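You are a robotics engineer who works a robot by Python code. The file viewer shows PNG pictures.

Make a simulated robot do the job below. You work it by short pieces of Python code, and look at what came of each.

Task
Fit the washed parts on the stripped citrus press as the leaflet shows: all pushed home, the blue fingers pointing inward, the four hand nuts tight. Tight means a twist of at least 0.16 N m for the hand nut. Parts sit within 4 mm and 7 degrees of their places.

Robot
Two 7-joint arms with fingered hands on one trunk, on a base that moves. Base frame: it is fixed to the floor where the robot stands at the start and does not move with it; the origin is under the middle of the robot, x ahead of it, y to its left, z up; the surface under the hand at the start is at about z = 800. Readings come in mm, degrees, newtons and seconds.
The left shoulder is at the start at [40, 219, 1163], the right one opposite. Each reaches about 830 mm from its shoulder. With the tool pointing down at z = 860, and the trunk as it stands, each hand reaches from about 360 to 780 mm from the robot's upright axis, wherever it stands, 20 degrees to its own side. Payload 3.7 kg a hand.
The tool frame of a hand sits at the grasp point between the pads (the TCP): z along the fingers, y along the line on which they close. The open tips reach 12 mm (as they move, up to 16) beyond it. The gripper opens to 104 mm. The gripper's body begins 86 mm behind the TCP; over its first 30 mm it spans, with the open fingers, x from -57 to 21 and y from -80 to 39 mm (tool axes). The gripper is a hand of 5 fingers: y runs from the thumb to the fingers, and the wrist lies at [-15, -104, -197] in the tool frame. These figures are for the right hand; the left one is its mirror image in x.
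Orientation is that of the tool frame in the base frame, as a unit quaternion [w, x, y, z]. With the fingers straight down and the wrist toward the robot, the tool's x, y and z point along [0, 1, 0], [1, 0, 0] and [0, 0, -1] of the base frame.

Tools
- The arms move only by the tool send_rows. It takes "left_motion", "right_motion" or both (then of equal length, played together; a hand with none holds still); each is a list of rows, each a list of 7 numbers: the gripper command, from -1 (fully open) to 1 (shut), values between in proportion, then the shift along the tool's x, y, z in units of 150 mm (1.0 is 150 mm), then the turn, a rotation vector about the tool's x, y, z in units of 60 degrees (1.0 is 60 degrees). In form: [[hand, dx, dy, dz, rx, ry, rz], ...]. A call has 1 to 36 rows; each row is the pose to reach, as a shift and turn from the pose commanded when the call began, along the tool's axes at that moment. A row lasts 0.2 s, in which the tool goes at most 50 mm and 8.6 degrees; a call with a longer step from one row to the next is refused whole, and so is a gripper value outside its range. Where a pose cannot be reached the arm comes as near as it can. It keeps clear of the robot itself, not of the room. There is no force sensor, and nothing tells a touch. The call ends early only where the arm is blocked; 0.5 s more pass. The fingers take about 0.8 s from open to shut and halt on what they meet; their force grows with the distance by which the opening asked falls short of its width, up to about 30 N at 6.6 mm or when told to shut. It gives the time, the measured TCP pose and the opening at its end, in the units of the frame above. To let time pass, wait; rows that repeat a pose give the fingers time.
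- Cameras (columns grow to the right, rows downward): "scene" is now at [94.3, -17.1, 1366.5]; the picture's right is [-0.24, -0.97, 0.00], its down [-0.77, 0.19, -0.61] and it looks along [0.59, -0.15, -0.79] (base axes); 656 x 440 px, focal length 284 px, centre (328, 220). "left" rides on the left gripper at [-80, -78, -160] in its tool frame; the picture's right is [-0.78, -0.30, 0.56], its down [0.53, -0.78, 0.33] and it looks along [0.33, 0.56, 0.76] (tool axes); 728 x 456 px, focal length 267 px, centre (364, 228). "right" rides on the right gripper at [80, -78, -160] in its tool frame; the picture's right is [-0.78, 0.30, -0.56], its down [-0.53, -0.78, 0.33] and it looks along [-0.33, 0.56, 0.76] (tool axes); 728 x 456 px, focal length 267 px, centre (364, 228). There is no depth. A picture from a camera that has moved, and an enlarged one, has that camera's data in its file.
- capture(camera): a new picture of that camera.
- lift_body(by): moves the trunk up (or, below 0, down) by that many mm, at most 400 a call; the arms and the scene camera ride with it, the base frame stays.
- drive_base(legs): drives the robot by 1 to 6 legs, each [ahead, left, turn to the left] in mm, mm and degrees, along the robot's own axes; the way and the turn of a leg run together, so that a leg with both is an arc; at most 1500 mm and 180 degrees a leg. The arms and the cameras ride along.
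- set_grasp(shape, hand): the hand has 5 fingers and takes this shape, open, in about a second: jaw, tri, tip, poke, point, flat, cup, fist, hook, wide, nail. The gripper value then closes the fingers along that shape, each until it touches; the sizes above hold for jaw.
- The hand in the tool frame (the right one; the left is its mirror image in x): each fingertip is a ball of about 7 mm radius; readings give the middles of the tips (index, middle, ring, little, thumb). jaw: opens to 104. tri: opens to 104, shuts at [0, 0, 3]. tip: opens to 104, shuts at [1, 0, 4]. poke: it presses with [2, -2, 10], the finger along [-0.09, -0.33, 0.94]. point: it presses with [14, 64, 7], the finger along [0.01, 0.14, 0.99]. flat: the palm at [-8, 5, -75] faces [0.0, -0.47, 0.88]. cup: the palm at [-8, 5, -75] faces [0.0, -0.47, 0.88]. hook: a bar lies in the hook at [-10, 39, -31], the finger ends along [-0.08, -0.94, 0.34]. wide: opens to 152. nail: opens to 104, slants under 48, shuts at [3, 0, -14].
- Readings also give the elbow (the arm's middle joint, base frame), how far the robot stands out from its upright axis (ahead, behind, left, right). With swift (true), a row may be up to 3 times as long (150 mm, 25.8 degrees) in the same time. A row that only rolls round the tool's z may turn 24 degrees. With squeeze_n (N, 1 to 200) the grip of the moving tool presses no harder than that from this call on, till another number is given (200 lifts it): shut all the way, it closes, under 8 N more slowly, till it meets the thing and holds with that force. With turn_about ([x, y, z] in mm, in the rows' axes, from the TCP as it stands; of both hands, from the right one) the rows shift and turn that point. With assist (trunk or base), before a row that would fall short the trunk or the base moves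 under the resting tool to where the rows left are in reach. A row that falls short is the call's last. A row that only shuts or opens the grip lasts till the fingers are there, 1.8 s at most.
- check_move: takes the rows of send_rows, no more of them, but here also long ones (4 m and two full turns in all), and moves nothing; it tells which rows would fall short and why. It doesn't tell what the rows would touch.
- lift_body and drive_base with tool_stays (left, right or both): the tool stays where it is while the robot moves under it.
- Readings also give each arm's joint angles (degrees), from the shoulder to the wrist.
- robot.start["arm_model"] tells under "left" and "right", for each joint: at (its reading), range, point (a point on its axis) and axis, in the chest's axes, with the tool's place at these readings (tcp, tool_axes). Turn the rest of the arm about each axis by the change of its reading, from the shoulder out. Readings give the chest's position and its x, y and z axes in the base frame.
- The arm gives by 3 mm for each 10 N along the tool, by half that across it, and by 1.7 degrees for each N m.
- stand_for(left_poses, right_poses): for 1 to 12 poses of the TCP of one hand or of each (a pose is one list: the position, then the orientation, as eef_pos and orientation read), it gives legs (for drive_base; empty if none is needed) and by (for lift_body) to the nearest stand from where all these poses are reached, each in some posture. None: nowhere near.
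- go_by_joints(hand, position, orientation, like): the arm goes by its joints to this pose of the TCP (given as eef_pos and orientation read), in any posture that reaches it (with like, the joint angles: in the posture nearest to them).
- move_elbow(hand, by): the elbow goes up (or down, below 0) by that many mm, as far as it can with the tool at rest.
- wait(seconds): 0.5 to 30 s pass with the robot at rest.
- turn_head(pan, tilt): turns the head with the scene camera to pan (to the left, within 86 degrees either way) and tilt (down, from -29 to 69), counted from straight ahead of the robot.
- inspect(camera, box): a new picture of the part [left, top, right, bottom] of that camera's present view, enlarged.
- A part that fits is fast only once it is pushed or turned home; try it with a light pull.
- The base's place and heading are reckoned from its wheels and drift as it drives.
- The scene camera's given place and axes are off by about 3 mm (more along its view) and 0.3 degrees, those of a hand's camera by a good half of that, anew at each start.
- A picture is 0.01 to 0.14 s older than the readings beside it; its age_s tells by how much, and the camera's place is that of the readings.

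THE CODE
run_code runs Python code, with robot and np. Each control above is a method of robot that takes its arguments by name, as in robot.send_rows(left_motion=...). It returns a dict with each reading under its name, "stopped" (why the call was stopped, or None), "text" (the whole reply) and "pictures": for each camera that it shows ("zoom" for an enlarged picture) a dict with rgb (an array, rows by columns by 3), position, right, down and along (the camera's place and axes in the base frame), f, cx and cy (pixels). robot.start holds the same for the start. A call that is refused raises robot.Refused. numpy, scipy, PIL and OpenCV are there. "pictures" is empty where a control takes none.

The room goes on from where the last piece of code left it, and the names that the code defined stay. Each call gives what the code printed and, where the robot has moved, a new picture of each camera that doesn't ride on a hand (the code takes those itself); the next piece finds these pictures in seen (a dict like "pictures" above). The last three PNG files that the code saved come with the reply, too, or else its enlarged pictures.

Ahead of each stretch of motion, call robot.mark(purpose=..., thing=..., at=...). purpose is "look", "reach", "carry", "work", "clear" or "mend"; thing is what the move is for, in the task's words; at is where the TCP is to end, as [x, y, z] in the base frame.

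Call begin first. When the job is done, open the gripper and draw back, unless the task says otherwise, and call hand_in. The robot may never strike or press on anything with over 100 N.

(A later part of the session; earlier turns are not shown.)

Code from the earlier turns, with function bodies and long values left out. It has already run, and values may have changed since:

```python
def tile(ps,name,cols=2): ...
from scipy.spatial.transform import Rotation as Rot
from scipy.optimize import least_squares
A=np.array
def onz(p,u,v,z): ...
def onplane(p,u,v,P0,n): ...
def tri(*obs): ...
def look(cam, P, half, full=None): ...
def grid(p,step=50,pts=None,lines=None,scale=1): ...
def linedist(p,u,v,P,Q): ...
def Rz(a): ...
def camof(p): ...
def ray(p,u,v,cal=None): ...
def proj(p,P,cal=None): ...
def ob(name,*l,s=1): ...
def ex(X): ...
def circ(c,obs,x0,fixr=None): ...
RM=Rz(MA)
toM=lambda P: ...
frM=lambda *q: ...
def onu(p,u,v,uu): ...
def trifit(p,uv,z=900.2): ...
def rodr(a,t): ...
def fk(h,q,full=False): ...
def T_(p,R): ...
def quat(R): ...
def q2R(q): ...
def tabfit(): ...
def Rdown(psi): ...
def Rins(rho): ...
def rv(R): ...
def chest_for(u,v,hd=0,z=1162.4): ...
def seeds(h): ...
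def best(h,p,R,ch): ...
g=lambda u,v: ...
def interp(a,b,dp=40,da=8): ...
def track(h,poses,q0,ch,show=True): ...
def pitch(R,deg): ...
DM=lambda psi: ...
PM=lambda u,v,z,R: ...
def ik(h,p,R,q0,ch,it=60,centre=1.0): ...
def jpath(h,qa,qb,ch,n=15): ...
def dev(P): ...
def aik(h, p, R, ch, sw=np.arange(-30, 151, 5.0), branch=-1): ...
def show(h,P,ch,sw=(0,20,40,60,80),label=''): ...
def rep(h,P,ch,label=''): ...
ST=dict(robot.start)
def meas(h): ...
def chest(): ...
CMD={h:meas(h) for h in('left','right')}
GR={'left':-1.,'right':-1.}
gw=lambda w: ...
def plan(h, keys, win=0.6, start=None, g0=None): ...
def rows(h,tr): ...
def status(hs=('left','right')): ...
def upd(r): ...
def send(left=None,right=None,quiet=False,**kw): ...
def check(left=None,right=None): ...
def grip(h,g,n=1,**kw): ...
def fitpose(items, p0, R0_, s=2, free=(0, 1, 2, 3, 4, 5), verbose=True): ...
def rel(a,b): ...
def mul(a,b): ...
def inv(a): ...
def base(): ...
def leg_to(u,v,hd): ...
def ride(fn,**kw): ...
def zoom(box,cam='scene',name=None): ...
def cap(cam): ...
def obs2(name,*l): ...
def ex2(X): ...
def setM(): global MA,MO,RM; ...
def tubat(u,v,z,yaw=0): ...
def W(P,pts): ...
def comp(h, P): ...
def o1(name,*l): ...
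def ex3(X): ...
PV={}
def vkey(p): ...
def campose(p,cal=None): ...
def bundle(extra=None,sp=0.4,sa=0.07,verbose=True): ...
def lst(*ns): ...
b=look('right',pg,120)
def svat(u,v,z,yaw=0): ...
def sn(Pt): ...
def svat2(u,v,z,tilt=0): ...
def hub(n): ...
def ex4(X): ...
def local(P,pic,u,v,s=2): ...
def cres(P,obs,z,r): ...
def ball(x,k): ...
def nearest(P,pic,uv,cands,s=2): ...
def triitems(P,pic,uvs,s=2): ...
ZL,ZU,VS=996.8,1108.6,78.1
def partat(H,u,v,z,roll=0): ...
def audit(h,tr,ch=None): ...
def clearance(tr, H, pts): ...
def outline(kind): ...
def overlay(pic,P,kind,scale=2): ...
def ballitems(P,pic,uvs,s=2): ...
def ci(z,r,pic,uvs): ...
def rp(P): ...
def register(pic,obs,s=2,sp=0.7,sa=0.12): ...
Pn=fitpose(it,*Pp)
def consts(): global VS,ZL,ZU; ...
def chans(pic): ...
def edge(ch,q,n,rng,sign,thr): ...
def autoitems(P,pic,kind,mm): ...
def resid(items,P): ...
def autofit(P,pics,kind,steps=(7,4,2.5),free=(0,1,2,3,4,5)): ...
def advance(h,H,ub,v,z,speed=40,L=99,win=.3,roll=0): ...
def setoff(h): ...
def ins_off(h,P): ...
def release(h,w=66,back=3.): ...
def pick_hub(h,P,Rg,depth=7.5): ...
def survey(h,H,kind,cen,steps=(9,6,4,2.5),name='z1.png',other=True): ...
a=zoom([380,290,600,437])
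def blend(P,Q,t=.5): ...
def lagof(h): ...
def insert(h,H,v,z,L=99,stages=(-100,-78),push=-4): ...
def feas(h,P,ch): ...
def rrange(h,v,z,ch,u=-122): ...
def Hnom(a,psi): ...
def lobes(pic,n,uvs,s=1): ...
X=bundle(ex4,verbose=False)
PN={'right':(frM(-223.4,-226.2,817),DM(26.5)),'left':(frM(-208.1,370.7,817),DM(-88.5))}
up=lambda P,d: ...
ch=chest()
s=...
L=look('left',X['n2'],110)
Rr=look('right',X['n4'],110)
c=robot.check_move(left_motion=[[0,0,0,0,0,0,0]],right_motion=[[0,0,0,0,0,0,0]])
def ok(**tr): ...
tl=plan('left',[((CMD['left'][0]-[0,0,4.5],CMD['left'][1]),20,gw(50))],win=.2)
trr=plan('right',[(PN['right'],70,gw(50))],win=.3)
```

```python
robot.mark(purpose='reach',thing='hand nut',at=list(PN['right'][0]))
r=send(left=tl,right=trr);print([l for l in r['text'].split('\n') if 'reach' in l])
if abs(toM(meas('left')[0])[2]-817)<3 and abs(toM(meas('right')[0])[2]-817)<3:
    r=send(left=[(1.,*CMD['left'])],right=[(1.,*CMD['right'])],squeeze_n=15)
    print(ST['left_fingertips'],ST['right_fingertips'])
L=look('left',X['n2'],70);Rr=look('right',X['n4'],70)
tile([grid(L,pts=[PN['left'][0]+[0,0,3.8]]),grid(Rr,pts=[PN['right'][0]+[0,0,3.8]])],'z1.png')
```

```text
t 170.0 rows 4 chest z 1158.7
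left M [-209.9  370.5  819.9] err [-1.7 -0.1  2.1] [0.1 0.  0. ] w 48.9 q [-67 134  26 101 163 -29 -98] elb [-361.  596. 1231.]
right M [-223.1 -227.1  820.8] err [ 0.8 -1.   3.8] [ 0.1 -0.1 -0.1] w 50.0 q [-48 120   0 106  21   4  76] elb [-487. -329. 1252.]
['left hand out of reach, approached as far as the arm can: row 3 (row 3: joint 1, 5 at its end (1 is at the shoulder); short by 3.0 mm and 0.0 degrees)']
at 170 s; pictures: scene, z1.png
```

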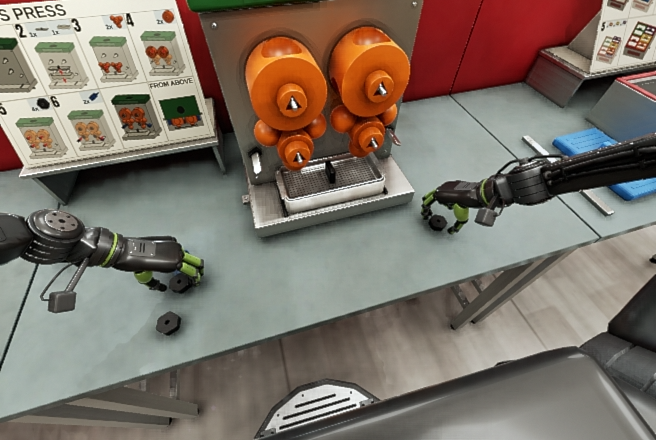

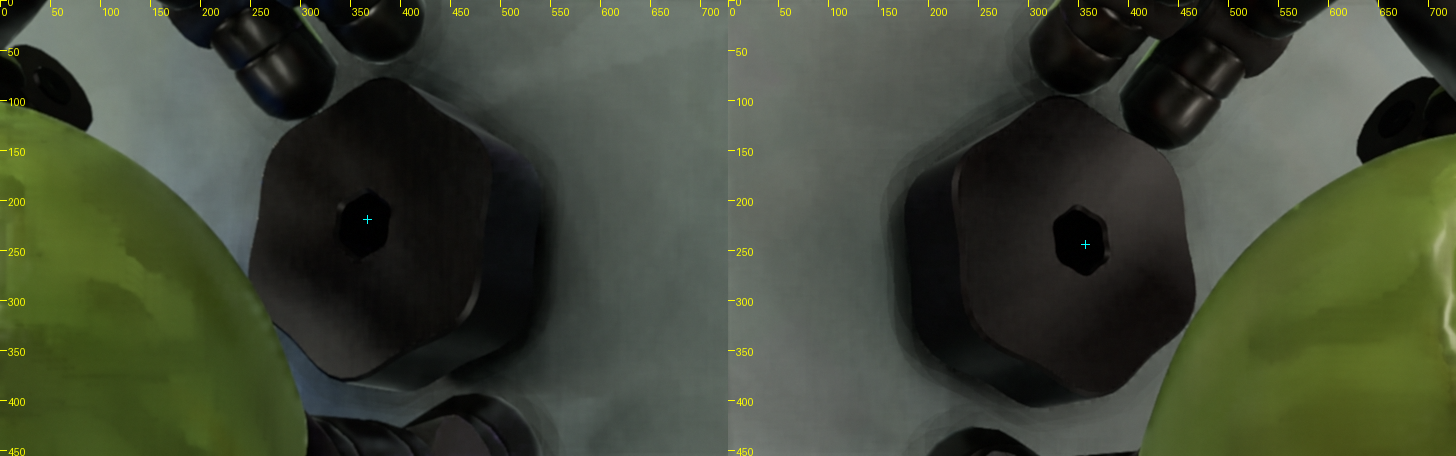

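```python
r=ride(robot.lift_body,by=-4)
if abs(toM(meas('left')[0])[2]-816.5)<2.2 and abs(toM(meas('right')[0])[2]-816.5)<2.2:
    r=send(left=[(1.,*CMD['left'])],right=[(1.,*CMD['right'])],squeeze_n=15)
    print(ST['left_fingertips'],ST['right_fingertips'])
L=look('left',X['n2'],70);Rr=look('right',X['n4'],70)
tile([grid(L,pts=[PN['left'][0]+[0,0,3.8]]),grid(Rr,pts=[PN['right'][0]+[0,0,3.8]])],'z1.png')
```

```text
None t 170.8 base [-635.4  167.     0. ] -2.516143188225964 chest z 1152.1
left M [-210.4  370.7  815.9] err [0. 0. 0.] [0. 0. 0.] w 50.2 q [-66 135  26 101 164 -29 -98] elb [-360.  596. 1228.]
right M [-224.9 -225.6  817. ] err [0. 0. 0.] [0. 0. 0.] w 50.2 q [-47 121  -1 106  21   4  77] elb [-487. -328. 1251.]
t 171.9 rows 1 chest z 1152.1
left M [-210.2  370.7  815.7] err [ 0.2 -0.1 -0.2] [0.1 0.  0. ] w 34.9 q [-66 135  26 101 164 -29 -98] elb [-360.  596. 1228.]
right M [-224.8 -225.7  816.6] err [ 0.1 -0.1 -0.4] [0. 0. 0.] w 37.7 q [-47 121  -1 106  21   4  77] elb [-487. -328. 1251.]
[[-8.8, 22.9, 3.7], [9.5, 24.9, 3.3], [24.9, -6.6, -55.5], [36.2, -7.6, -63.2], [0.6, -25.7, 2.7]] [[8.9, 24.2, 4.2], [-8.3, 24.1, 2.5], [-25.0, -6.9, -57.3], [-36.0, -7.6, -62.8], [0.0, -26.8, 2.4]]
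at 172 s; pictures: scene, z1.png
```

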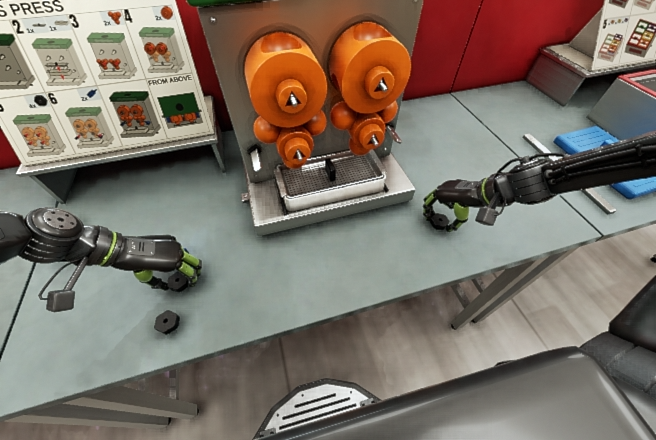

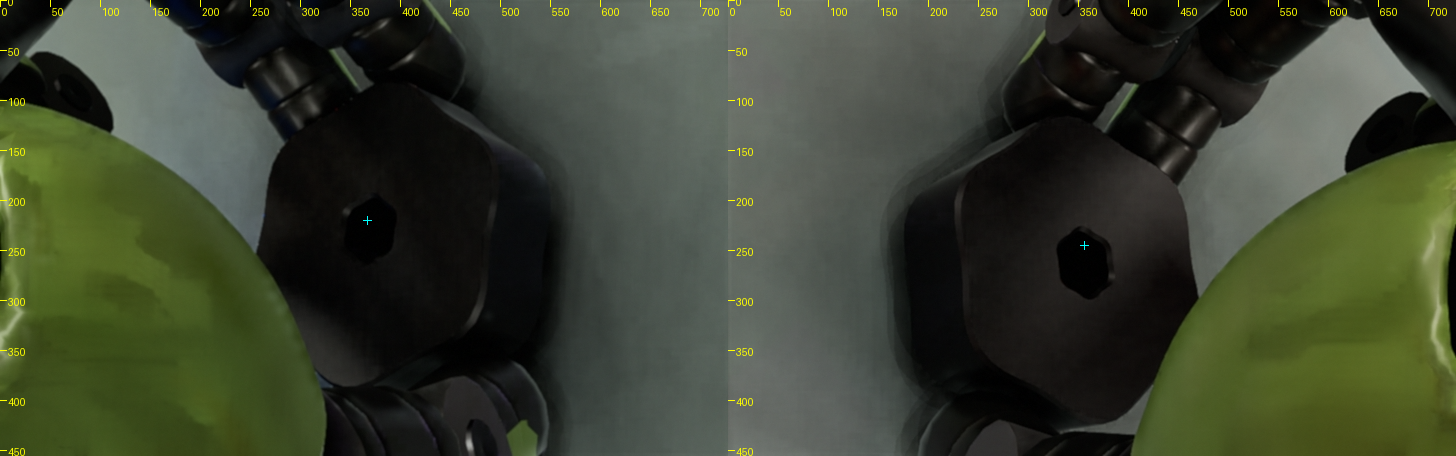

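```python
HN={}
for h,p,uv,ang in(('left',L,(369,229),1.5),('right',Rr,(356,263),-3.5)):
    P=onz(p,*uv,820.8);HN[h]=rel(meas(h),(P,meas(h)[1]));print(h,HN[h][0])
tl=plan('left',[(up(CMD['left'],70),200,None),(PM(-235,285,1000,DM(-88.5)),220,None)],win=.5)
trr=plan('right',[(up(CMD['right'],50),160,None),(PM(-270,-215,960,DM(26.5)),160,None)],win=.5)
print(ok(left=tl,right=trr))
ch=chest()
for rho in (-225,-210,-180,-150,-90,0,60,90,105):
    print(rho)
    for t,q,m,e in aik('right',frM(-160,-VS,ZL),Rins(rho),ch,np.arange(0,121,20.)):
        if m>5: print('  ',t,q.round(),round(m),e.round())
```

```text
left [ 2.4 -1.2 -5.1]
right [-1.5 -1.7 -4.2]
8 rows: every row is in reach
left fingertips at the last pose, as now bent (base frame): [[363.0, -36.0, 995.0], [380.0, -41.0, 995.0], [401.0, -12.0, 1055.0], [412.0, -13.0, 1062.0], [380.0, 11.0, 996.0]]
right fingertips at the last pose, as now bent (base frame): [[265.0, -484.0, 955.0], [270.0, -501.0, 956.0], [244.0, -524.0, 1016.0], [246.0, -535.0, 1023.0], [219.0, -506.0, 957.0]]
True
-225
   0.0 [  7.  -4. -14. 135. -37. -84. 150.] 9 [-548.  -26.  841.]
   20.0 [ 13.  13. -24. 135. -31. -95. 166.] 6 [-522. -117.  853.]
   60.0 [  38.   41.  -55.  135.  -10. -109. -158.] 6 [-452. -252.  960.]
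   100.0 [  87.   46. -108.  135.   15. -107. -118.] 8 [-384. -277. 1132.]
   120.0 [ 107.   37. -131.  135.   26. -101.  -99.] 9 [-361. -243. 1217.]
-210
   0.0 [ 10.  -4. -10. 137. -25. -92. 158.] 7 [-529.  -31.  845.]
   40.0 [  23.   30.  -32.  137.   -8. -103. -165.] 7 [-486. -205.  901.]
   60.0 [  38.   43.  -50.  137.    2. -104. -146.] 7 [-457. -265.  970.]
   80.0 [  62.   52.  -76.  137.   12. -102. -126.] 7 [-428. -296. 1055.]
   100.0 [  91.   51. -108.  137.   21.  -96. -107.] 7 [-402. -295. 1147.]
   120.0 [ 113.   42. -133.  137.   28.  -88.  -90.] 7 [-383. -262. 1235.]
-180
   20.0 [  16.   18.   -9.  139.   11.  -98. -162.] 5 [-508. -151.  867.]
   40.0 [  21.   35.  -20.  139.   18.  -93. -143.] 5 [-502. -234.  914.]
   60.0 [  33.   51.  -37.  139.   23.  -86. -125.] 5 [-491. -297.  986.]
   80.0 [  59.   63.  -68.  139.   26.  -78. -107.] 5 [-475. -330. 1075.]
   100.0 [  99.   63. -112.  139.   27.  -69.  -90.] 5 [-456. -331. 1169.]
-150
   0.0 [  14.    5.   11.  137.   31.  -96. -159.] 7 [-513.  -85.  850.]
   20.0 [  12.   22.    3.  137.   37.  -85. -143.] 7 [-533. -176.  869.]
   40.0 [  12.   40.   -7.  137.   40.  -73. -128.] 7 [-543. -257.  918.]
   60.0 [  19.   58.  -21.  137.   39.  -61. -112.] 7 [-543. -319.  992.]
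   80.0 [ 44.  72. -53. 137.  34. -50. -93.] 7 [-532. -352. 1080.]
   100.0 [ 107.   73. -123.  137.   23.  -40.  -69.] 7 [-512. -354. 1173.]
-90
   0.0 [   3.    5.   23.  126.   74.  -68. -135.] 18 [-573.  -89.  838.]
   20.0 [  -3.   21.   14.  126.   79.  -50. -130.] 18 [-606. -171.  858.]
   40.0 [  -6.   38.    6.  126.   84.  -32. -126.] 18 [-621. -249.  903.]
   60.0 [  -6.   55.   -5.  126.   90.  -13. -124.] 18 [-617. -311.  969.]
   80.0 [  3.  72. -24. 126. -95.  -5.  69.] 18 [-595. -351. 1047.]
   100.0 [  74.   81. -103.  126.  -86.  -24.   68.] 18 [-557. -365. 1129.]
0
   20.0 [ -10.   16.   -6.  115. -147.  -26.  158.] 14 [-644. -136.  848.]
   40.0 [  -6.   32.  -19.  115. -118.  -39.  136.] 29 [-625. -213.  879.]
   60.0 [   3.   46.  -37.  115. -103.  -55.  128.] 29 [-586. -274.  926.]
   80.0 [ 24.  57. -64. 115. -92. -72. 125.] 29 [-534. -310.  982.]
   100.0 [  54.   59. -102.  115.  -82.  -90.  126.] 25 [-473. -318. 1042.]
   120.0 [  79.   51. -134.  115.  -72. -107.  130.] 8 [-412. -297. 1098.]
60
   0.0 [ -8.  -0. -14. 121. -92. -41. 139.] 23 [-629.  -44.  835.]
   20.0 [ -2.  16. -25. 121. -84. -59. 140.] 23 [-603. -128.  844.]
   40.0 [  8.  30. -40. 121. -76. -76. 144.] 23 [-560. -199.  875.]
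   60.0 [ 23.  40. -60. 121. -68. -93. 149.] 22 [-505. -248.  924.]
   80.0 [  45.   45.  -86.  121.  -57. -109.  157.] 6 [-446. -270.  986.]
90
   0.0 [ -3.  -2. -18. 127. -69. -58. 139.] 17 [-603.  -35.  835.]
   20.0 [  4.  14. -29. 127. -64. -75. 147.] 17 [-570. -120.  844.]
   40.0 [ 15.  28. -43. 127. -57. -91. 156.] 16 [-525. -191.  878.]
105
   0.0 [  0.  -3. -18. 130. -58. -67. 141.] 14 [-586.  -30.  836.]
   20.0 [  7.  13. -29. 130. -54. -83. 152.] 14 [-553. -116.  846.]
   40.0 [ 18.  27. -43. 130. -47. -97. 164.] 8 [-509. -189.  882.]
at 172 s; pictures: scene
```

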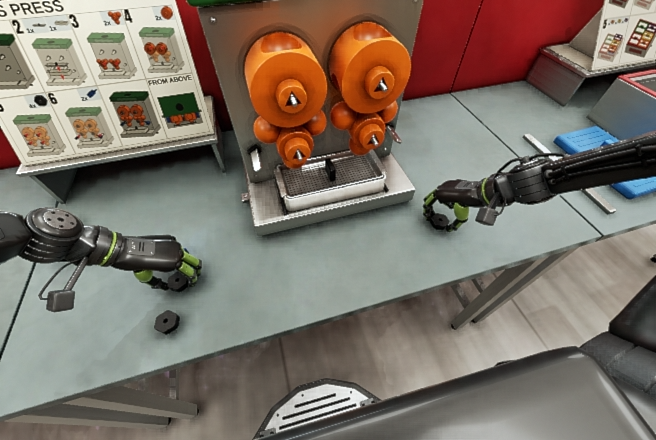

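```python
robot.mark(purpose='carry',thing='hand nut',at=list(frM(-165,-VS,ZL)))
r=send(left=tl,right=trr)
ch=chest();qa=A(ST['right_joint angles'])
for rho in (-200,-150):
  for t,q,m,e in aik('right',frM(-165,-VS,ZL),Rins(rho),ch,A([40,60,80.])):
    print(rho,t,q.round(),round(m));print(jpath('right',qa,q,ch,9).round().tolist())
L=look('left',meas('left')[0],70);Rr=look('right',meas('right')[0],70)
tile([grid(L,pts=[mul(meas('left'),HN['left'])[0]]),grid(Rr,pts=[mul(meas('right'),HN['right'])[0]])],'z1.png')
```

```text
t 173.9 rows 8 chest z 1153.3
left M [-233.9  284.8  999.9] err [ 1.1 -0.2 -0.1] [ 0.3 -0.2  0. ] w 32.8 q [-46 134  43 114 144 -41 -54] elb [-403.  599. 1302.]
right M [-269.  -215.1  960. ] err [ 1.  -0.1  0. ] [ 0.1 -0.1 -0.1] w 34.0 q [-12 139 -26 121  26  15  85] elb [-547. -267. 1380.]
-200 40.0 [  23.   31.  -29.  139.    0. -102. -157.] 5
[[-270.0, -216.0, 960.0], [-249.0, -243.0, 937.0], [-226.0, -258.0, 924.0], [-204.0, -258.0, 924.0], [-186.0, -243.0, 932.0], [-172.0, -216.0, 948.0], [-163.0, -178.0, 966.0], [-160.0, -131.0, 984.0], [-165.0, -78.0, 999.0]]
-200 60.0 [  37.   46.  -46.  139.    9. -100. -138.] 5
[[-270.0, -216.0, 960.0], [-254.0, -254.0, 943.0], [-239.0, -278.0, 930.0], [-223.0, -284.0, 924.0], [-207.0, -271.0, 925.0], [-190.0, -241.0, 935.0], [-175.0, -196.0, 951.0], [-165.0, -140.0, 974.0], [-165.0, -78.0, 999.0]]
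-200 80.0 [  61.   55.  -74.  139.   17.  -96. -119.] 5
[[-270.0, -216.0, 960.0], [-262.0, -267.0, 949.0], [-256.0, -299.0, 935.0], [-247.0, -307.0, 921.0], [-232.0, -292.0, 914.0], [-211.0, -257.0, 919.0], [-189.0, -205.0, 936.0], [-171.0, -143.0, 964.0], [-165.0, -78.0, 1000.0]]
-150 40.0 [  11.   40.   -6.  138.   39.  -74. -128.] 6
[[-270.0, -216.0, 960.0], [-245.0, -218.0, 946.0], [-221.0, -216.0, 939.0], [-201.0, -210.0, 940.0], [-185.0, -198.0, 945.0], [-174.0, -180.0, 955.0], [-167.0, -154.0, 967.0], [-163.0, -120.0, 982.0], [-165.0, -78.0, 999.0]]
-150 60.0 [  17.   58.  -20.  138.   38.  -61. -111.] 6
[[-270.0, -216.0, 960.0], [-251.0, -224.0, 949.0], [-233.0, -226.0, 942.0], [-215.0, -222.0, 940.0], [-200.0, -210.0, 943.0], [-187.0, -190.0, 951.0], [-176.0, -161.0, 962.0], [-168.0, -123.0, 979.0], [-165.0, -78.0, 1000.0]]
-150 80.0 [ 43.  73. -52. 138.  33. -50. -92.] 6
[[-270.0, -216.0, 960.0], [-261.0, -239.0, 956.0], [-250.0, -252.0, 951.0], [-238.0, -254.0, 946.0], [-223.0, -243.0, 945.0], [-206.0, -219.0, 949.0], [-188.0, -183.0, 959.0], [-173.0, -135.0, 976.0], [-165.0, -78.0, 1000.0]]
at 174 s; pictures: scene, z1.png
```

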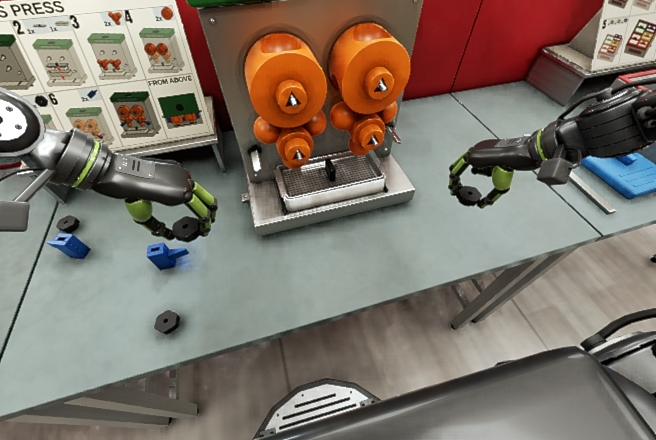

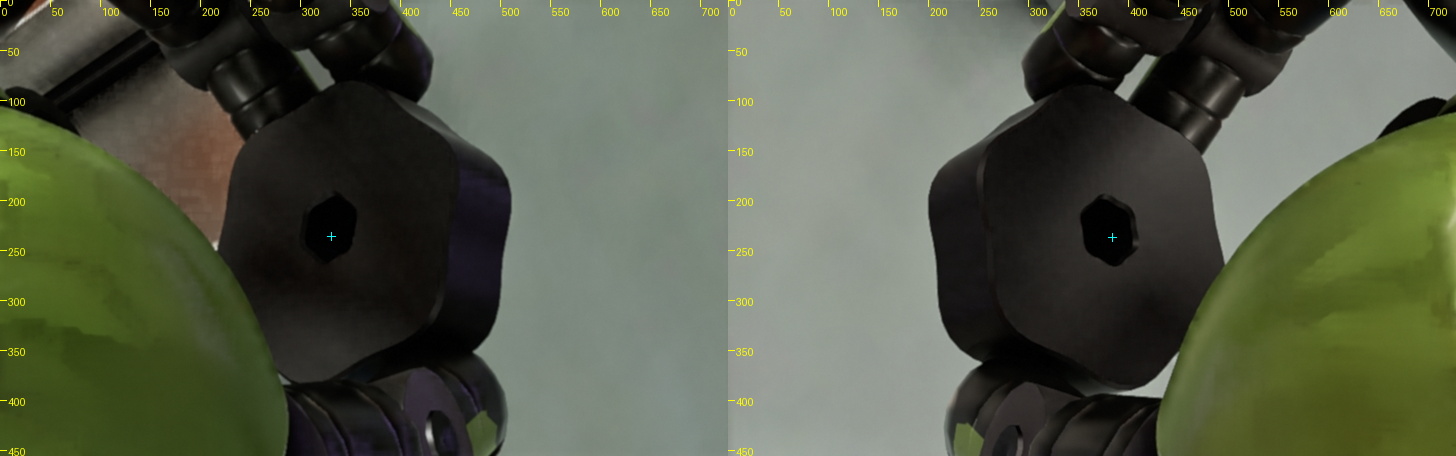

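```python
P=partat(HN['right'],-168,-VS,ZL,-200)
q=aik('right',*P,chest(),A([60.]))[0][1];print(q)
robot.mark(purpose='carry',thing='hand nut',at=list(P[0]))
cl=CMD['left']
r=ride(robot.go_by_joints,hand='right',position=list(P[0]),orientation=list(quat(P[1])),like=list(q))
print(quat(P[1]),ST['right_orientation'],toM(P[0]))
C=frM(-145,-VS,ZL)
a=look('right',C,90);b=look('left',C,45);s=look('scene',C,50)
Pn=mul(meas('right'),HN['right'])
tile([grid(x,pts=[X['tLR'],Pn[0],Pn[0]+Pn[1][:,2]*21.5]) for x in(a,b,s)],'z1.png')
```

```text
[  36.2   46.2  -45.7  138.7    9.2  -99.6 -137.8]
Traceback (most recent call last):
  File "code114", line 5, in <module>
    r=ride(robot.go_by_joints,hand='right',position=list(P[0]),orientation=list(quat(P[1])),like=list(q))
  File "code31", line 9, in ride
    r=upd(fn(**kw))
          ~~^^^^^^
Refused: it found no way there; nothing moved
at 174 s; pictures: scene
```

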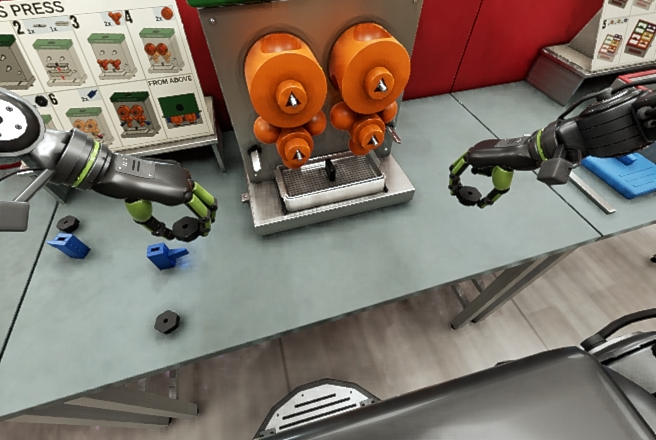

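```python
def cm(h,poses,g=None):
    g=GR[h] if g is None else g
    return robot.check_move(**{h+'_motion':rows(h,[(g,*P) for P in poses])})['text'].split('\n')[0]
for rho in (-200,-180,-150,-120,-90):
    for u in (-135,-168,-200):
        P=partat(HN['right'],u,-VS,ZL,rho)
        s=robot.stand_for(right_poses=[list(P[0])+list(quat(P[1]))])
        print(rho,u,s['text'].replace('\n',' ')[:100],'|',cm('right',[P])[:260])
```

```text
-200 -135 legs: [] by: 0.0 | every row is in reach
-200 -168 legs: [] by: 0.0 | every row is in reach
-200 -200 legs: [[-75.0, 0.0, 0.0]] by: 0.0 | right hand would fall short: row 1 (row 1: joint 4 at its end (1 is at the shoulder); short by 14.0 mm and 16.0 degrees; the last pose is in reach with the trunk moved by 50.0 mm; with assist the robot looks for a place from which the rows are in reach)
-180 -135 legs: [] by: 0.0 | every row is in reach
-180 -168 legs: [] by: 0.0 | every row is in reach
-180 -200 legs: [[0.0, 75.0, 0.0]] by: 0.0 | right hand would fall short: row 1 (row 1: joint 4 at its end (1 is at the shoulder); short by 41.0 mm and 43.0 degrees; the last pose is in reach with the trunk moved by 50.0 mm; with assist the robot looks for a place from which the rows are in reach)
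-150 -135 legs: [] by: 0.0 | every row is in reach
-150 -168 legs: [] by: 0.0 | every row is in reach
-150 -200 legs: [] by: 0.0 | right hand would fall short: row 1 (row 1: joint 4 at its end (1 is at the shoulder); short by 50.0 mm and 44.0 degrees; another posture of the arm reaches the last pose; with assist the robot looks for a place from which the rows are in reach)
-120 -135 legs: [] by: 0.0 | every row is in reach
-120 -168 legs: [] by: 0.0 | every row is in reach
-120 -200 legs: [] by: 0.0 | every row is in reach
-90 -135 legs: [] by: 0.0 | every row is in reach
-90 -168 legs: [] by: 0.0 | every row is in reach
-90 -200 legs: [] by: 0.0 | every row is in reach
at 174 s; pictures: scene
```

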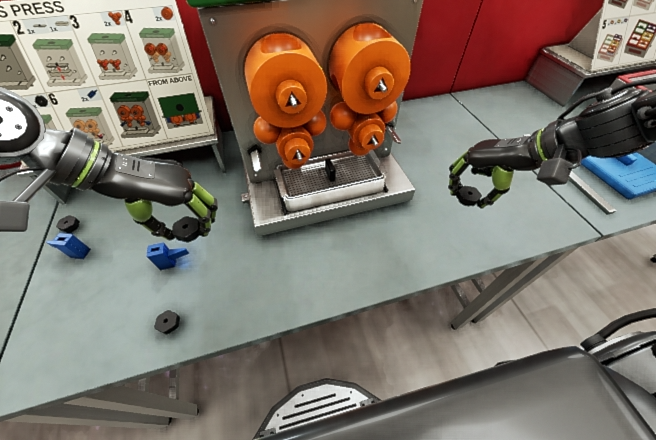

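```python
done=False
for rho,u,v,z,sw in ((-180,-180,-130,1005,60),(-165,-190,-160,1005,60),(-150,-200,-190,1000,60),(-120,-220,-200,1000,60)):
    P=partat(HN['right'],u,v,z,rho)
    t,q,m,e=aik('right',*P,chest(),A([float(sw)]))[0];print(rho,q.round(),m,jpath('right',qa,q,chest(),6).round().tolist())
    try:
        robot.mark(purpose='carry',thing='hand nut',at=list(P[0]))
        r=ride(robot.go_by_joints,hand='right',position=list(P[0]),orientation=list(quat(P[1])),like=list(q));done=True;break
    except robot.Refused as e: print(e)
print(done,toM(P[0]),np.degrees(rv(meas('right')[1]@P[1].T)))
```

```text
-180 [  17.   59.  -18.  140.   30.  -79. -131.] 3.622483003429835 [[-270.0, -216.0, 960.0], [-237.0, -237.0, 945.0], [-208.0, -243.0, 948.0], [-189.0, -228.0, 964.0], [-177.0, -190.0, 985.0], [-175.0, -132.0, 1004.0]]
it found no way there; nothing moved
-165 [  -3.   62.    6.  138.   46.  -63. -132.] 6.049848972556532 [[-270.0, -216.0, 960.0], [-230.0, -211.0, 947.0], [-198.0, -207.0, 954.0], [-181.0, -200.0, 974.0], [-177.0, -186.0, 993.0], [-186.0, -161.0, 1004.0]]
it found no way there; nothing moved
-150 [ -21.   61.   25.  133.   65.  -50. -139.] 11.31242369780449 [[-270.0, -216.0, 960.0], [-224.0, -192.0, 946.0], [-189.0, -181.0, 954.0], [-173.0, -183.0, 973.0], [-176.0, -189.0, 990.0], [-196.0, -191.0, 998.0]]
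it found no way there; nothing moved
-120 [ -33.   55.   35.  126.  101.  -38. -152.] 17.839299402614856 [[-270.0, -216.0, 960.0], [-219.0, -179.0, 944.0], [-187.0, -166.0, 946.0], [-177.0, -170.0, 957.0], [-186.0, -184.0, 974.0], [-216.0, -200.0, 998.0]]
it found no way there; nothing moved
False [-215.8 -199.3  997.9] [ 83.8  52.3 -71.8]
at 174 s; pictures: scene
```

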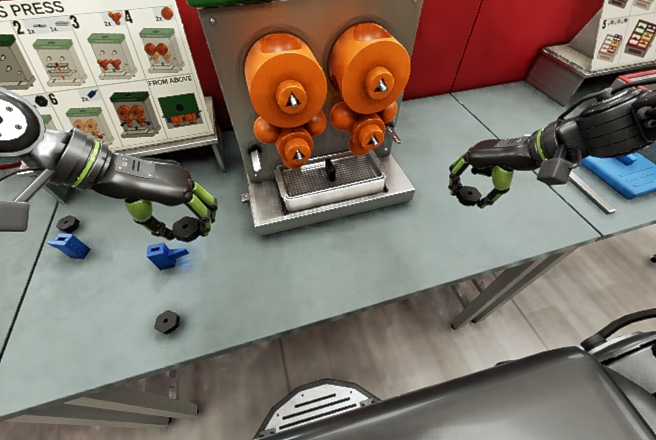

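```python
h='right';H=HN[h]
for r0 in (-200,-170,-150):
    P0=partat(H,-168,-VS,ZL,r0)
    mid=blend(CMD[h],P0,.5);mid=(frM(-205,-175,985),mid[1])
    poses=[mid,P0]+[partat(H,-140,-VS,ZL,r) for r in np.arange(r0,106,15)]
    print(r0,len(poses),cm(h,poses))
```

```text
-200 23 every row is in reach
-170 21 every row is in reach
-150 20 right hand would fall short: row 10, 11, 12, 13, 14, 15, 16, 17, 18, 19, 20 (row 10: joint 1, 2 at its end (1 is at the shoulder); short by 1.0 mm and 12.0 degrees; another posture of the arm reaches the last pose; with assist the robot looks for a place from which the rows are in reach)
at 174 s; pictures: scene
```

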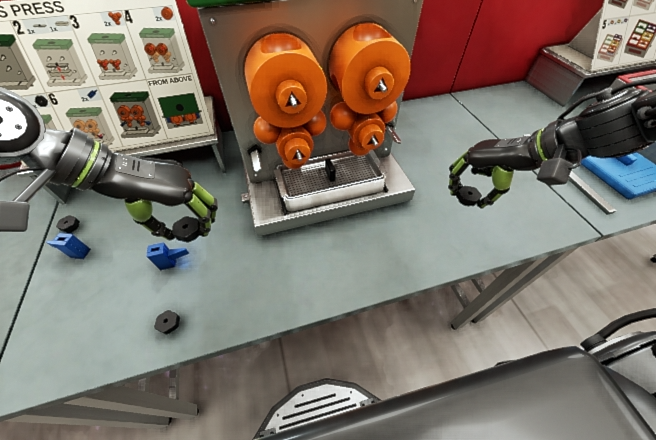

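```python
P0=partat(H,-164,-VS,ZL,-200);mid=(frM(-205,-175,985),blend(CMD[h],P0,.5)[1])
t=plan(h,[(mid,150,None,41),(P0,150,None,41)],win=.5)
if ok(right=t):
    robot.mark(purpose='carry',thing='hand nut',at=list(P0[0]))
    r=send(right=t)
    C=frM(-143,-VS,ZL)
    a=look('right',C,90);b=look('left',C,45);s=look('scene',C,50)
    Pn=mul(meas('right'),HN['right'])
    tile([grid(x,pts=[X['tLR'],Pn[0],Pn[0]+Pn[1][:,2]*21.5]) for x in(a,b,s)],'z1.png')
```

```text
24 rows: every row is in reach
right fingertips at the last pose, as now bent (base frame): [[379.0, -404.0, 978.0], [382.0, -388.0, 971.0], [318.0, -350.0, 992.0], [316.0, -338.0, 989.0], [383.0, -379.0, 1021.0]]
t 179.8 rows 24 chest z 1150.8
right M [-159.5  -80.3  997. ] err [ 0.3 -0.3 -0.7] [-0.3  0.3  0.1] w 34.4 q [ -55  141   34  138 -152   75  104] elb [-397. -247. 1282.]
at 180 s; pictures: scene, z1.png
```

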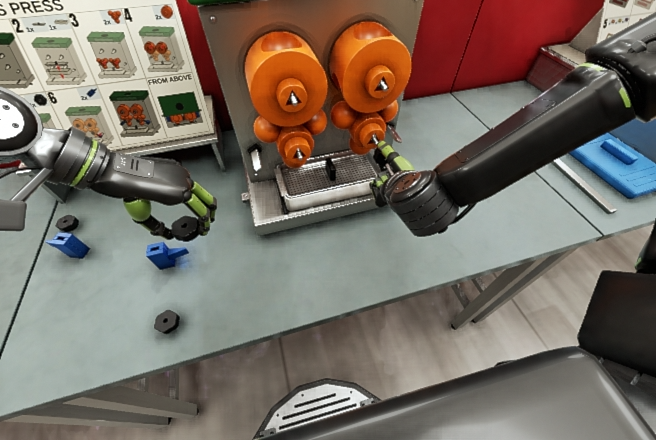

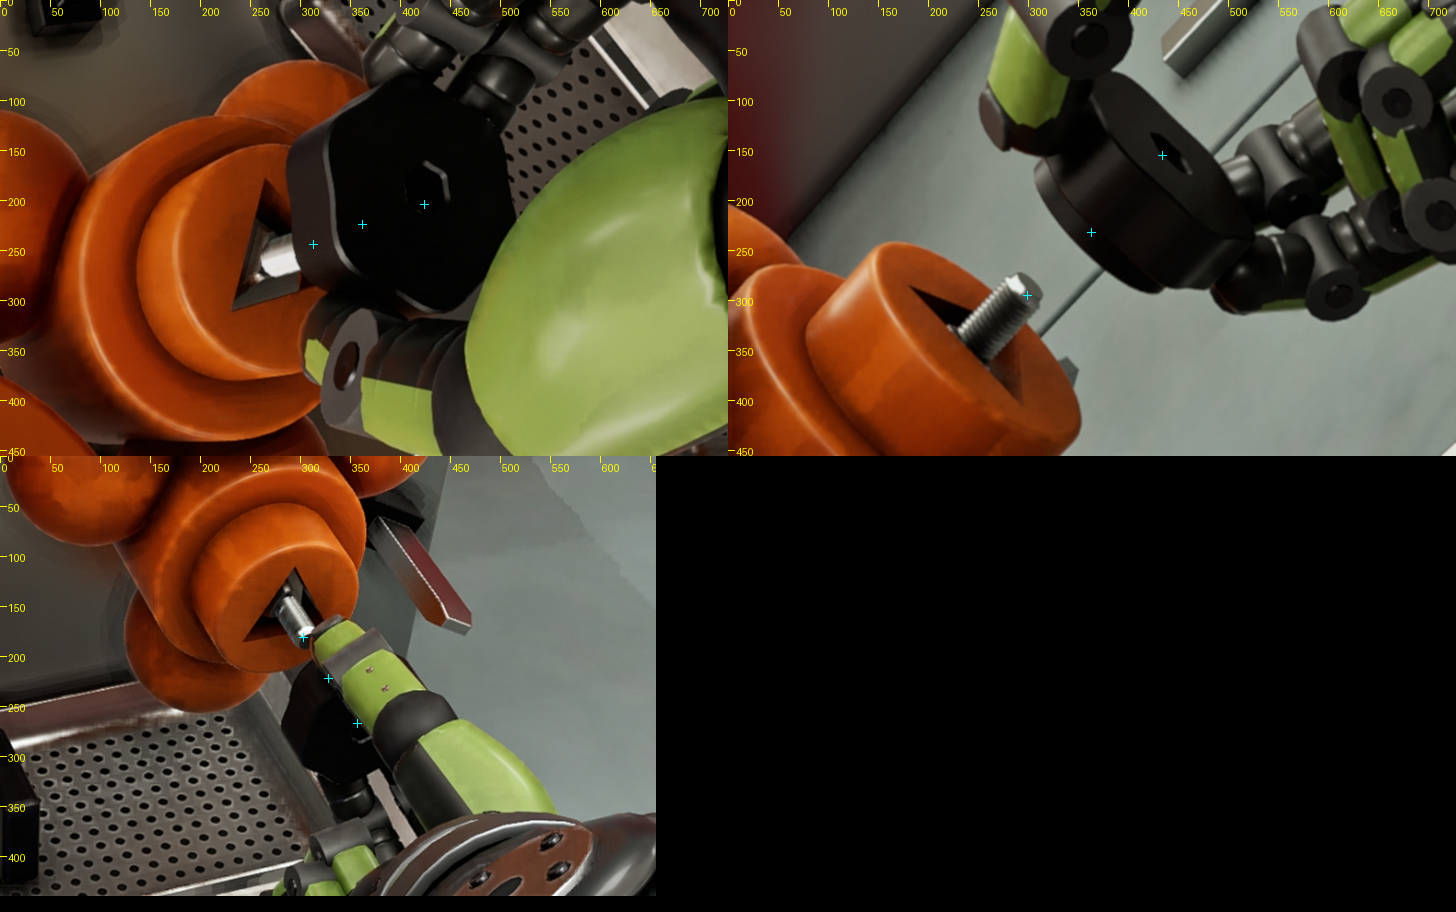

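```python
def br(p,g=.5):
    q=dict(p);q['rgb']=(255*(p['rgb']/255.)**g).astype(np.uint8);return q
a=look('right',frM(-146,-VS,ZL),62);b=look('left',frM(-138,-VS,ZL),30);s=look('scene',frM(-140,-VS,ZL),30)
grid(br(a),scale=2).save('z1.png');grid(br(b),scale=2).save('z2.png');grid(br(s),scale=2).save('z3.png')
```

```text
at 180 s; pictures: z1.png, z2.png, z3.png
```

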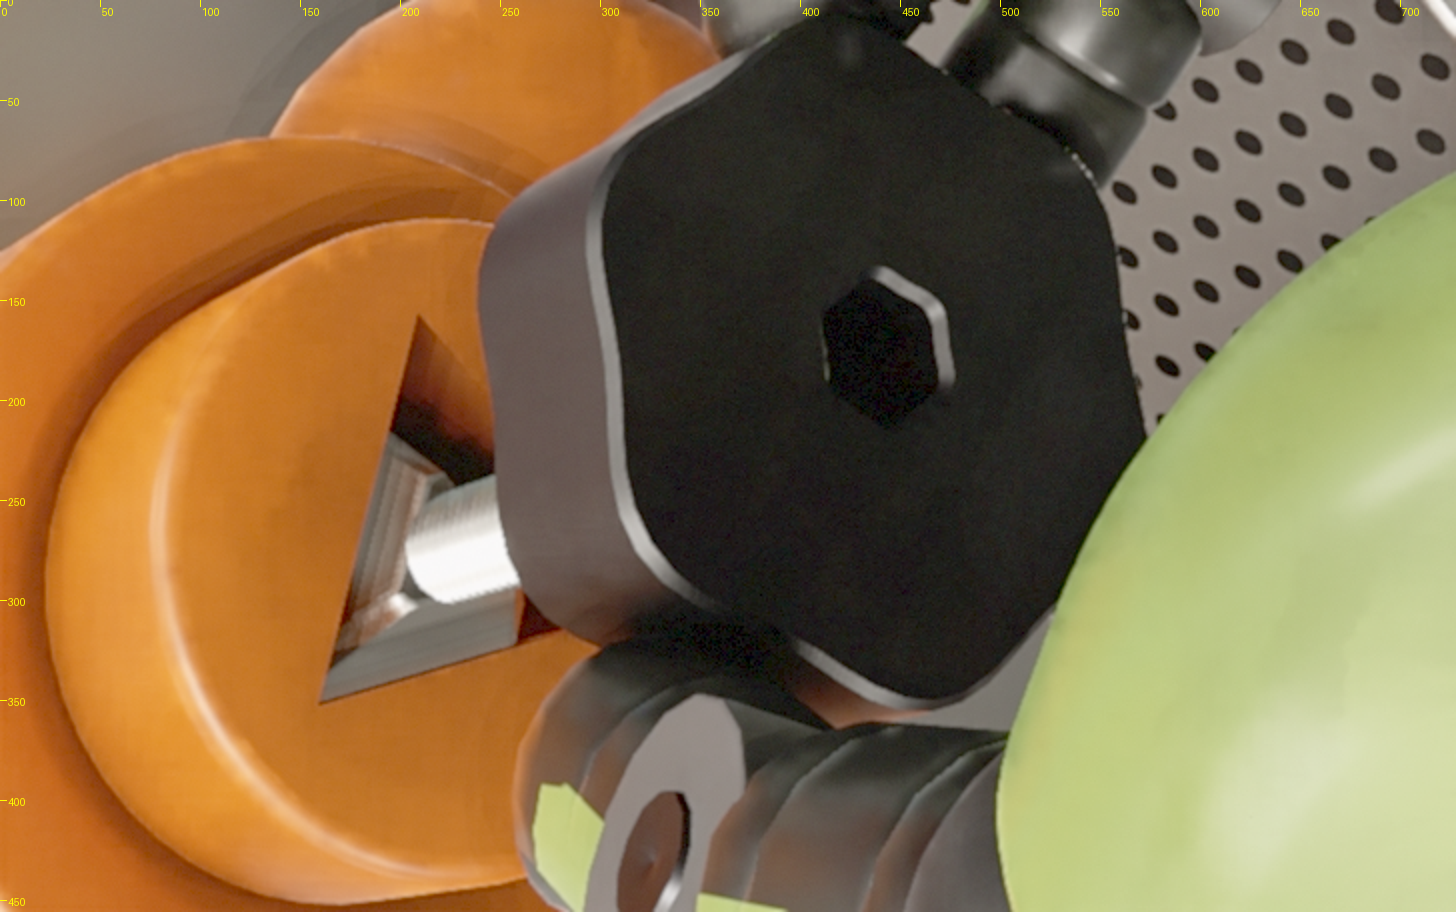

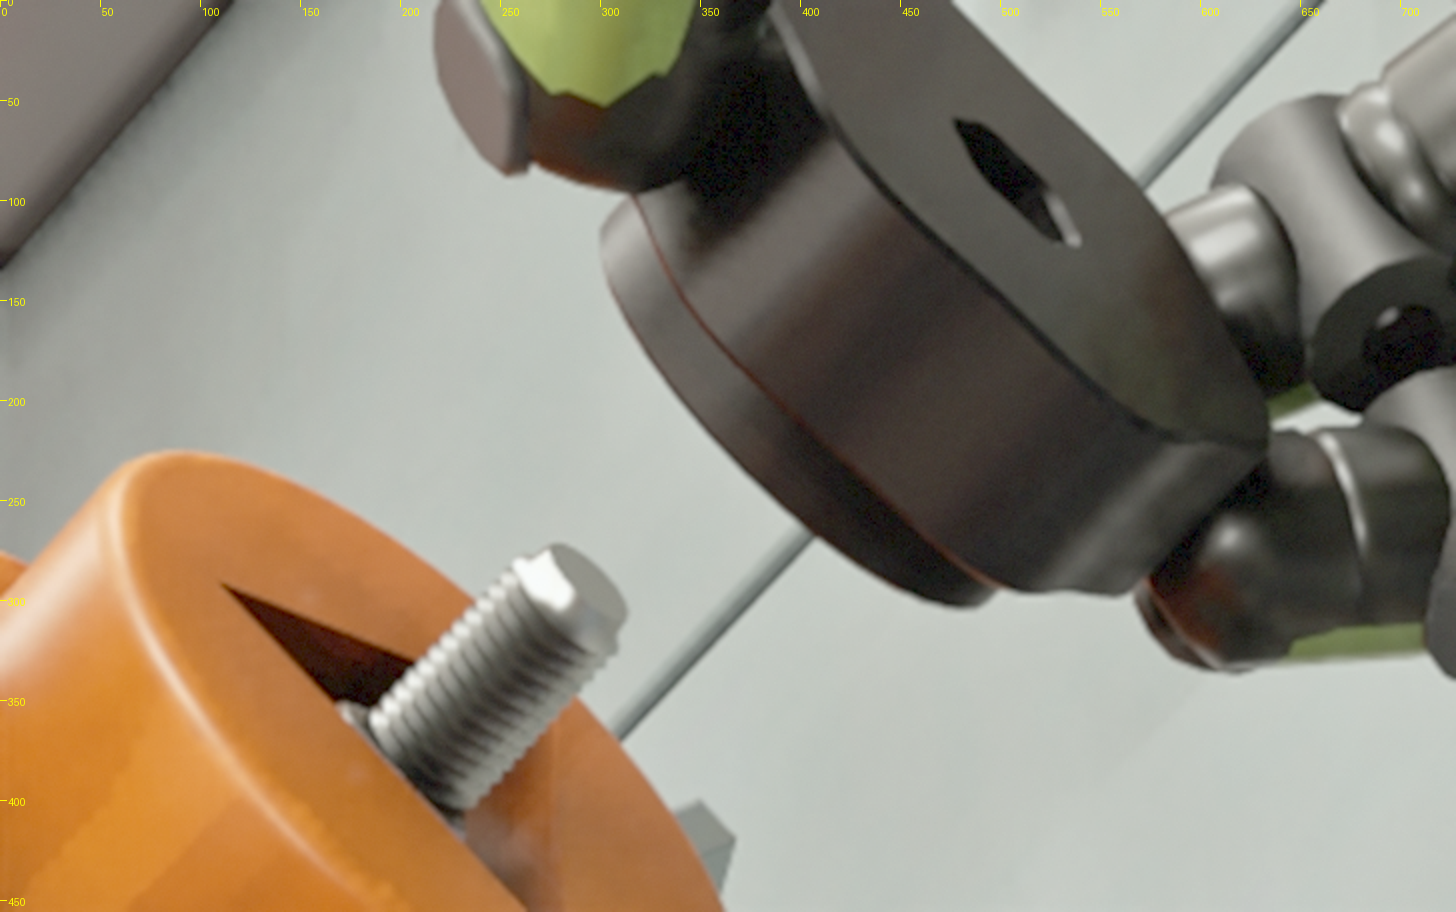

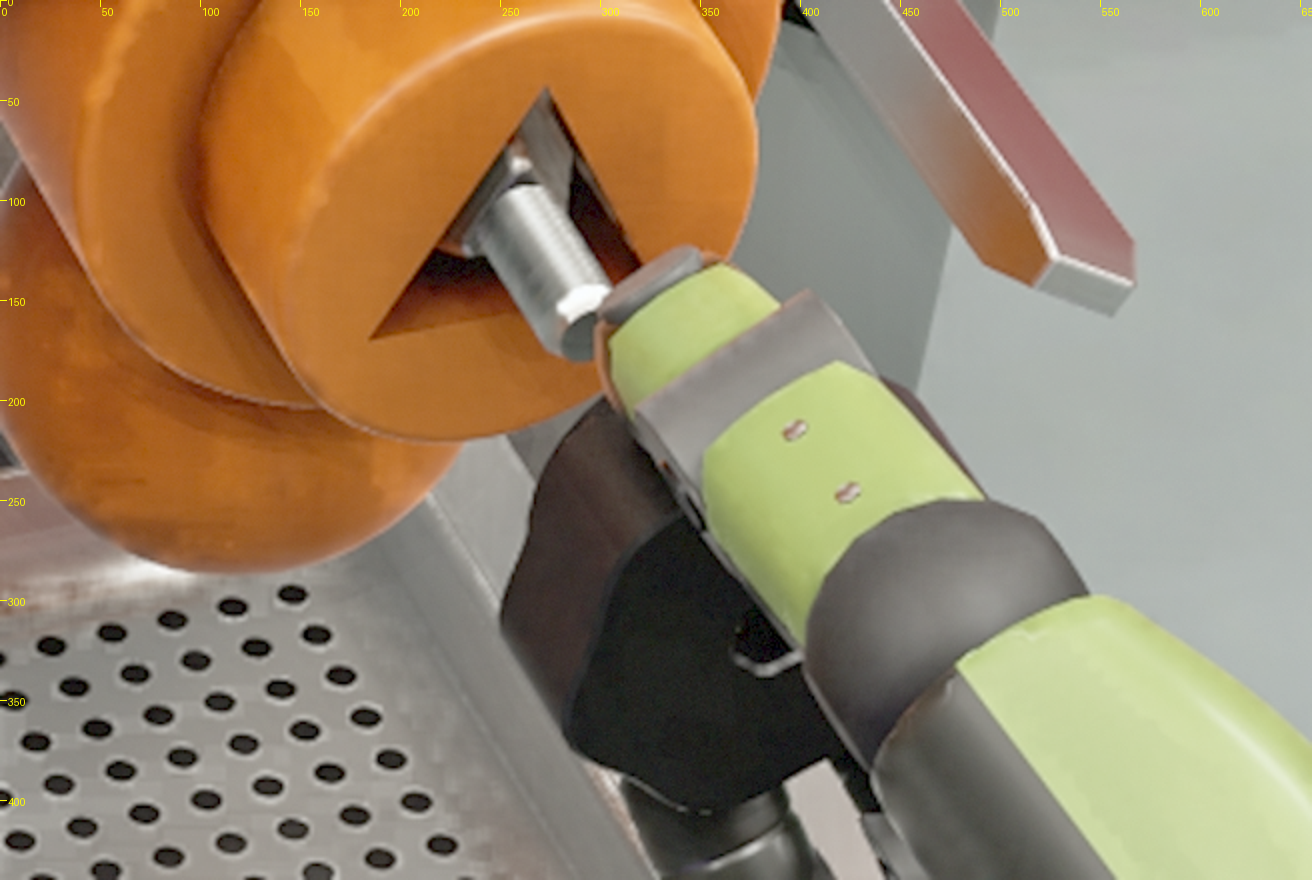

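```python
import inspect as _i
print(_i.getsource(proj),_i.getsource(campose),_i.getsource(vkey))
TH=np.linspace(0,2*np.pi,145)
def ncurve(kind,G):
    r0,am,ht,rb,hb,rh=G
    if kind=='top': r=r0+am*np.cos(6*TH);z=0
    elif kind=='out': r=r0+.6+am*np.cos(6*TH);z=.6
    elif kind=='low': r=r0+.6+am*np.cos(6*TH);z=ht
    elif kind=='boss': r=rb+0*TH;z=hb
    elif kind=='hole': r=rh/np.cos((TH%(np.pi/3))-np.pi/6);z=0
    return np.stack([r*np.cos(TH),r*np.sin(TH),z+0*TH],1)
def pdist(q,pts):
    a_=q[:-1];d=q[1:]-a_;e=pts[:,None]-a_[None];t=np.clip((e*d).sum(2)/((d*d).sum(1)+1e-9),0,1)
    w=e-t[...,None]*d;n=np.linalg.norm(w,axis=2);k=n.argmin(1);i=np.arange(len(pts))
    return n[i,k]*np.sign(d[k,0]*w[i,k,1]-d[k,1]*w[i,k,0])
NG=A([18.9,1.15,15.5,17.,21.,5.])
def nutfit(views,P0,stud,fitG=False,s=2,hub=None,sa=.2,sp=1.2):
    # views: list of (pic,{kind:[(u,v)..]}); kinds: nut curves,'c' hole centre,'tip','axis','apex','bl','br','hub'
    nv=len(views);T=X[stud]
    def un(x):
        p=P0[0]+RM@x[:3];R=Rot.from_rotvec(RM@np.radians(x[3:6])).as_matrix()@P0[1]
        return p,R,NG+x[6:12]*(1 if fitG else 0)
    def F(x,parts=False):
        p,R,G=un(x);r=[x[6:12]/2,x[12:17]/A([1,.7,.7,3,1.5]),x[:6]/A([6,6,6,15,8,8])*.3];out=[]
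        hc=T+RM@(A([15.5,0,0])+x[12:15]);rt=15+x[16]
        for i,(pic,o) in enumerate(views):
            y=x[17+6*i:23+6*i];PV[vkey(pic)]=y;r.append(y/A([sp]*3+[sa]*3));sc=np.linalg.norm(T-A(pic['position']))/pic['f']
            for k,l in o.items():
                pts=A(l,float).reshape(-1,2)/s
                if k in('top','out','low','boss','hole'): e=pdist(proj(pic,p+ncurve(k,G)@R.T),pts)
                elif k=='c': e=(proj(pic,p)-pts[0])*1.5
                elif k=='tip': e=(proj(pic,T)-pts[0])*2
                elif k=='axis': e=pdist(proj(pic,A([T-RM[:,0]*10,T+RM[:,0]*40])),pts)*1.5
                elif k=='hub': e=pdist(proj(pic,hc+23.3*(np.outer(np.cos(TH),RM[:,1])+np.outer(np.sin(TH),[0,0,1]))+RM[:,0]*1.0),pts)*.6
                else:
                    an=np.radians({'apex':0,'br':120,'bl':240}[k]+x[15]);e=proj(pic,hc+rt*(np.cos(an)*A([0,0,1])-np.sin(an)*RM[:,1]))-pts[0]
                e=e*sc;out.append((pic['cam'],k,np.round(e,2).tolist()));e=e/.25;r.append(e/(1+(e/2)**2)**.25)
        return out if parts else np.concatenate(r)
    best=None
    o=least_squares(F,np.zeros(17+6*nv));x=o.x
    for l in F(x,True): print(*l)
    p,R,G=un(x);sd=np.sqrt(np.diag(np.linalg.inv(o.jac.T@o.jac)))
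    print('G',np.round(G,2).tolist(),'hub',np.round(x[12:17],2).tolist(),'sd',np.round(sd[:6],2).tolist());print('pv',np.round(x[17:].reshape(-1,6),2).tolist())
    print('top-stud',np.round((p-T)@RM,2).tolist(),'back-stud',np.round((p+R[:,2]*21.5-T)@RM,2).tolist(),'axis',np.round(np.degrees(R[:,2]@RM)[1:],2).tolist())
    return (p,R),G
VA={'top':[(606,190),(607,290),(622,390),(627,470),(650,540),(700,590),(810,642),(880,688),(930,697),(650,127),(720,80),(1075,155),(1108,220),(1122,310),(1144,420),(1040,620),(990,675),(945,70),(1000,108)],
 'low':[(480,290),(495,215),(494,400),(500,510),(530,595),(590,640),(540,178)],'c':[(886,348)],'axis':[(432,553),(506,529)],'apex':[(320,703)],'br':[(419,314)],'hub':[(480,222),(400,219)]}
VB={'c':[(1017,182)],'top':[(830,112),(882,183),(962,258),(1042,333),(1112,402),(1180,437),(960,8),(1040,92),(1120,165),(1190,255),(1245,350)],
 'low':[(640,205),(680,290),(750,375),(830,455),(910,525),(980,580),(1050,591)],'boss':[(601,245),(625,325),(690,420),(770,500),(850,568),(930,603)],'tip':[(586,592)],'axis':[(425,762),(500,680)],'apex':[(218,583)]}
VS_={'top':[(680,515),(630,555),(600,620),(572,700),(575,745),(630,775),(700,810),(770,790),(815,762)],'low':[(503,610),(520,550),(535,480),(575,420)],'tip':[(585,334)],'apex':[(546,87)],'bl':[(370,338)],'axis':[(510,215)]}
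Pn,G=nutfit([(a,VA),(b,VB),(s,VS_)],mul(meas('right'),HN['right']),'tLR',fitG=True)
Hn=rel(meas('right'),Pn);print(Hn[0],np.degrees(rv(Hn[1])))
tile([grid(br(x),lines=[W(Pn,ncurve(k,G)) for k in('top','low','boss','hole')],pts=[X['tLR']]) for x in(a,b,s)],'z1.png')
```

```text
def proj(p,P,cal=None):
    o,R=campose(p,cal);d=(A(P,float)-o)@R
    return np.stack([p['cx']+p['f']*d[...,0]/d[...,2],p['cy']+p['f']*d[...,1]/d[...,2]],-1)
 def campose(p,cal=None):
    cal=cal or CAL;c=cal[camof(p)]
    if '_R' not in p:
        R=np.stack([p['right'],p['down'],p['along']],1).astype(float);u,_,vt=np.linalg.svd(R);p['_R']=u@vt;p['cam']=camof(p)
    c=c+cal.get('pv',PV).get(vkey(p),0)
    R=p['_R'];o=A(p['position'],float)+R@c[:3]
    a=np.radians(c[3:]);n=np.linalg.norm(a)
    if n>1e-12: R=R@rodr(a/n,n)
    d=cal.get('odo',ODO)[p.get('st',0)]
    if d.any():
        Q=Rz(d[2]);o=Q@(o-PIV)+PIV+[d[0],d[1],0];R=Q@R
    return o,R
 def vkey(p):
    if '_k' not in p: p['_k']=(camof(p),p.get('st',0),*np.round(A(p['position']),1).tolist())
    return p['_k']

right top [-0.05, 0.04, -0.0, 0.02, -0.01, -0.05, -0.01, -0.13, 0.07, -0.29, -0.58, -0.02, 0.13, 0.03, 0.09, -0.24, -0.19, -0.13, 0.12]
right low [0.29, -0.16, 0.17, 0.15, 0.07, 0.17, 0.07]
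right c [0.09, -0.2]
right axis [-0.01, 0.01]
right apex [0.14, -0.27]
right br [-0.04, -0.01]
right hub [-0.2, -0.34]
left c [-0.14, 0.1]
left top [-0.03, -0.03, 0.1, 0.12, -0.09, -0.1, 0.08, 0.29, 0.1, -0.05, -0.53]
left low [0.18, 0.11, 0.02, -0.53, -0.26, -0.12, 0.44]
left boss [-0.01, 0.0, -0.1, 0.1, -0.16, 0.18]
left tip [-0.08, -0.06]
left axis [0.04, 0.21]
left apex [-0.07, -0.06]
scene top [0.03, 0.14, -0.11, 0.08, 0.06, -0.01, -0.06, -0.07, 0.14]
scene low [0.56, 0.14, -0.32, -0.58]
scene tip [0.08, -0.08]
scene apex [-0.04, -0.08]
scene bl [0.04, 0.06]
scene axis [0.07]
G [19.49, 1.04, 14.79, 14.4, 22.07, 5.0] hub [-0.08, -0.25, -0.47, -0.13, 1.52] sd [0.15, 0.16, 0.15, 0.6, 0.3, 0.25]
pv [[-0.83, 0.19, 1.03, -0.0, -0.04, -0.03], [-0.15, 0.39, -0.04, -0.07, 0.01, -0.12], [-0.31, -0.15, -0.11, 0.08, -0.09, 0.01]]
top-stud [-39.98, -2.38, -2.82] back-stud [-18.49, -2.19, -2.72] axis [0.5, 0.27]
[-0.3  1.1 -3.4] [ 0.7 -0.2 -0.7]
at 180 s; pictures: z1.png
```

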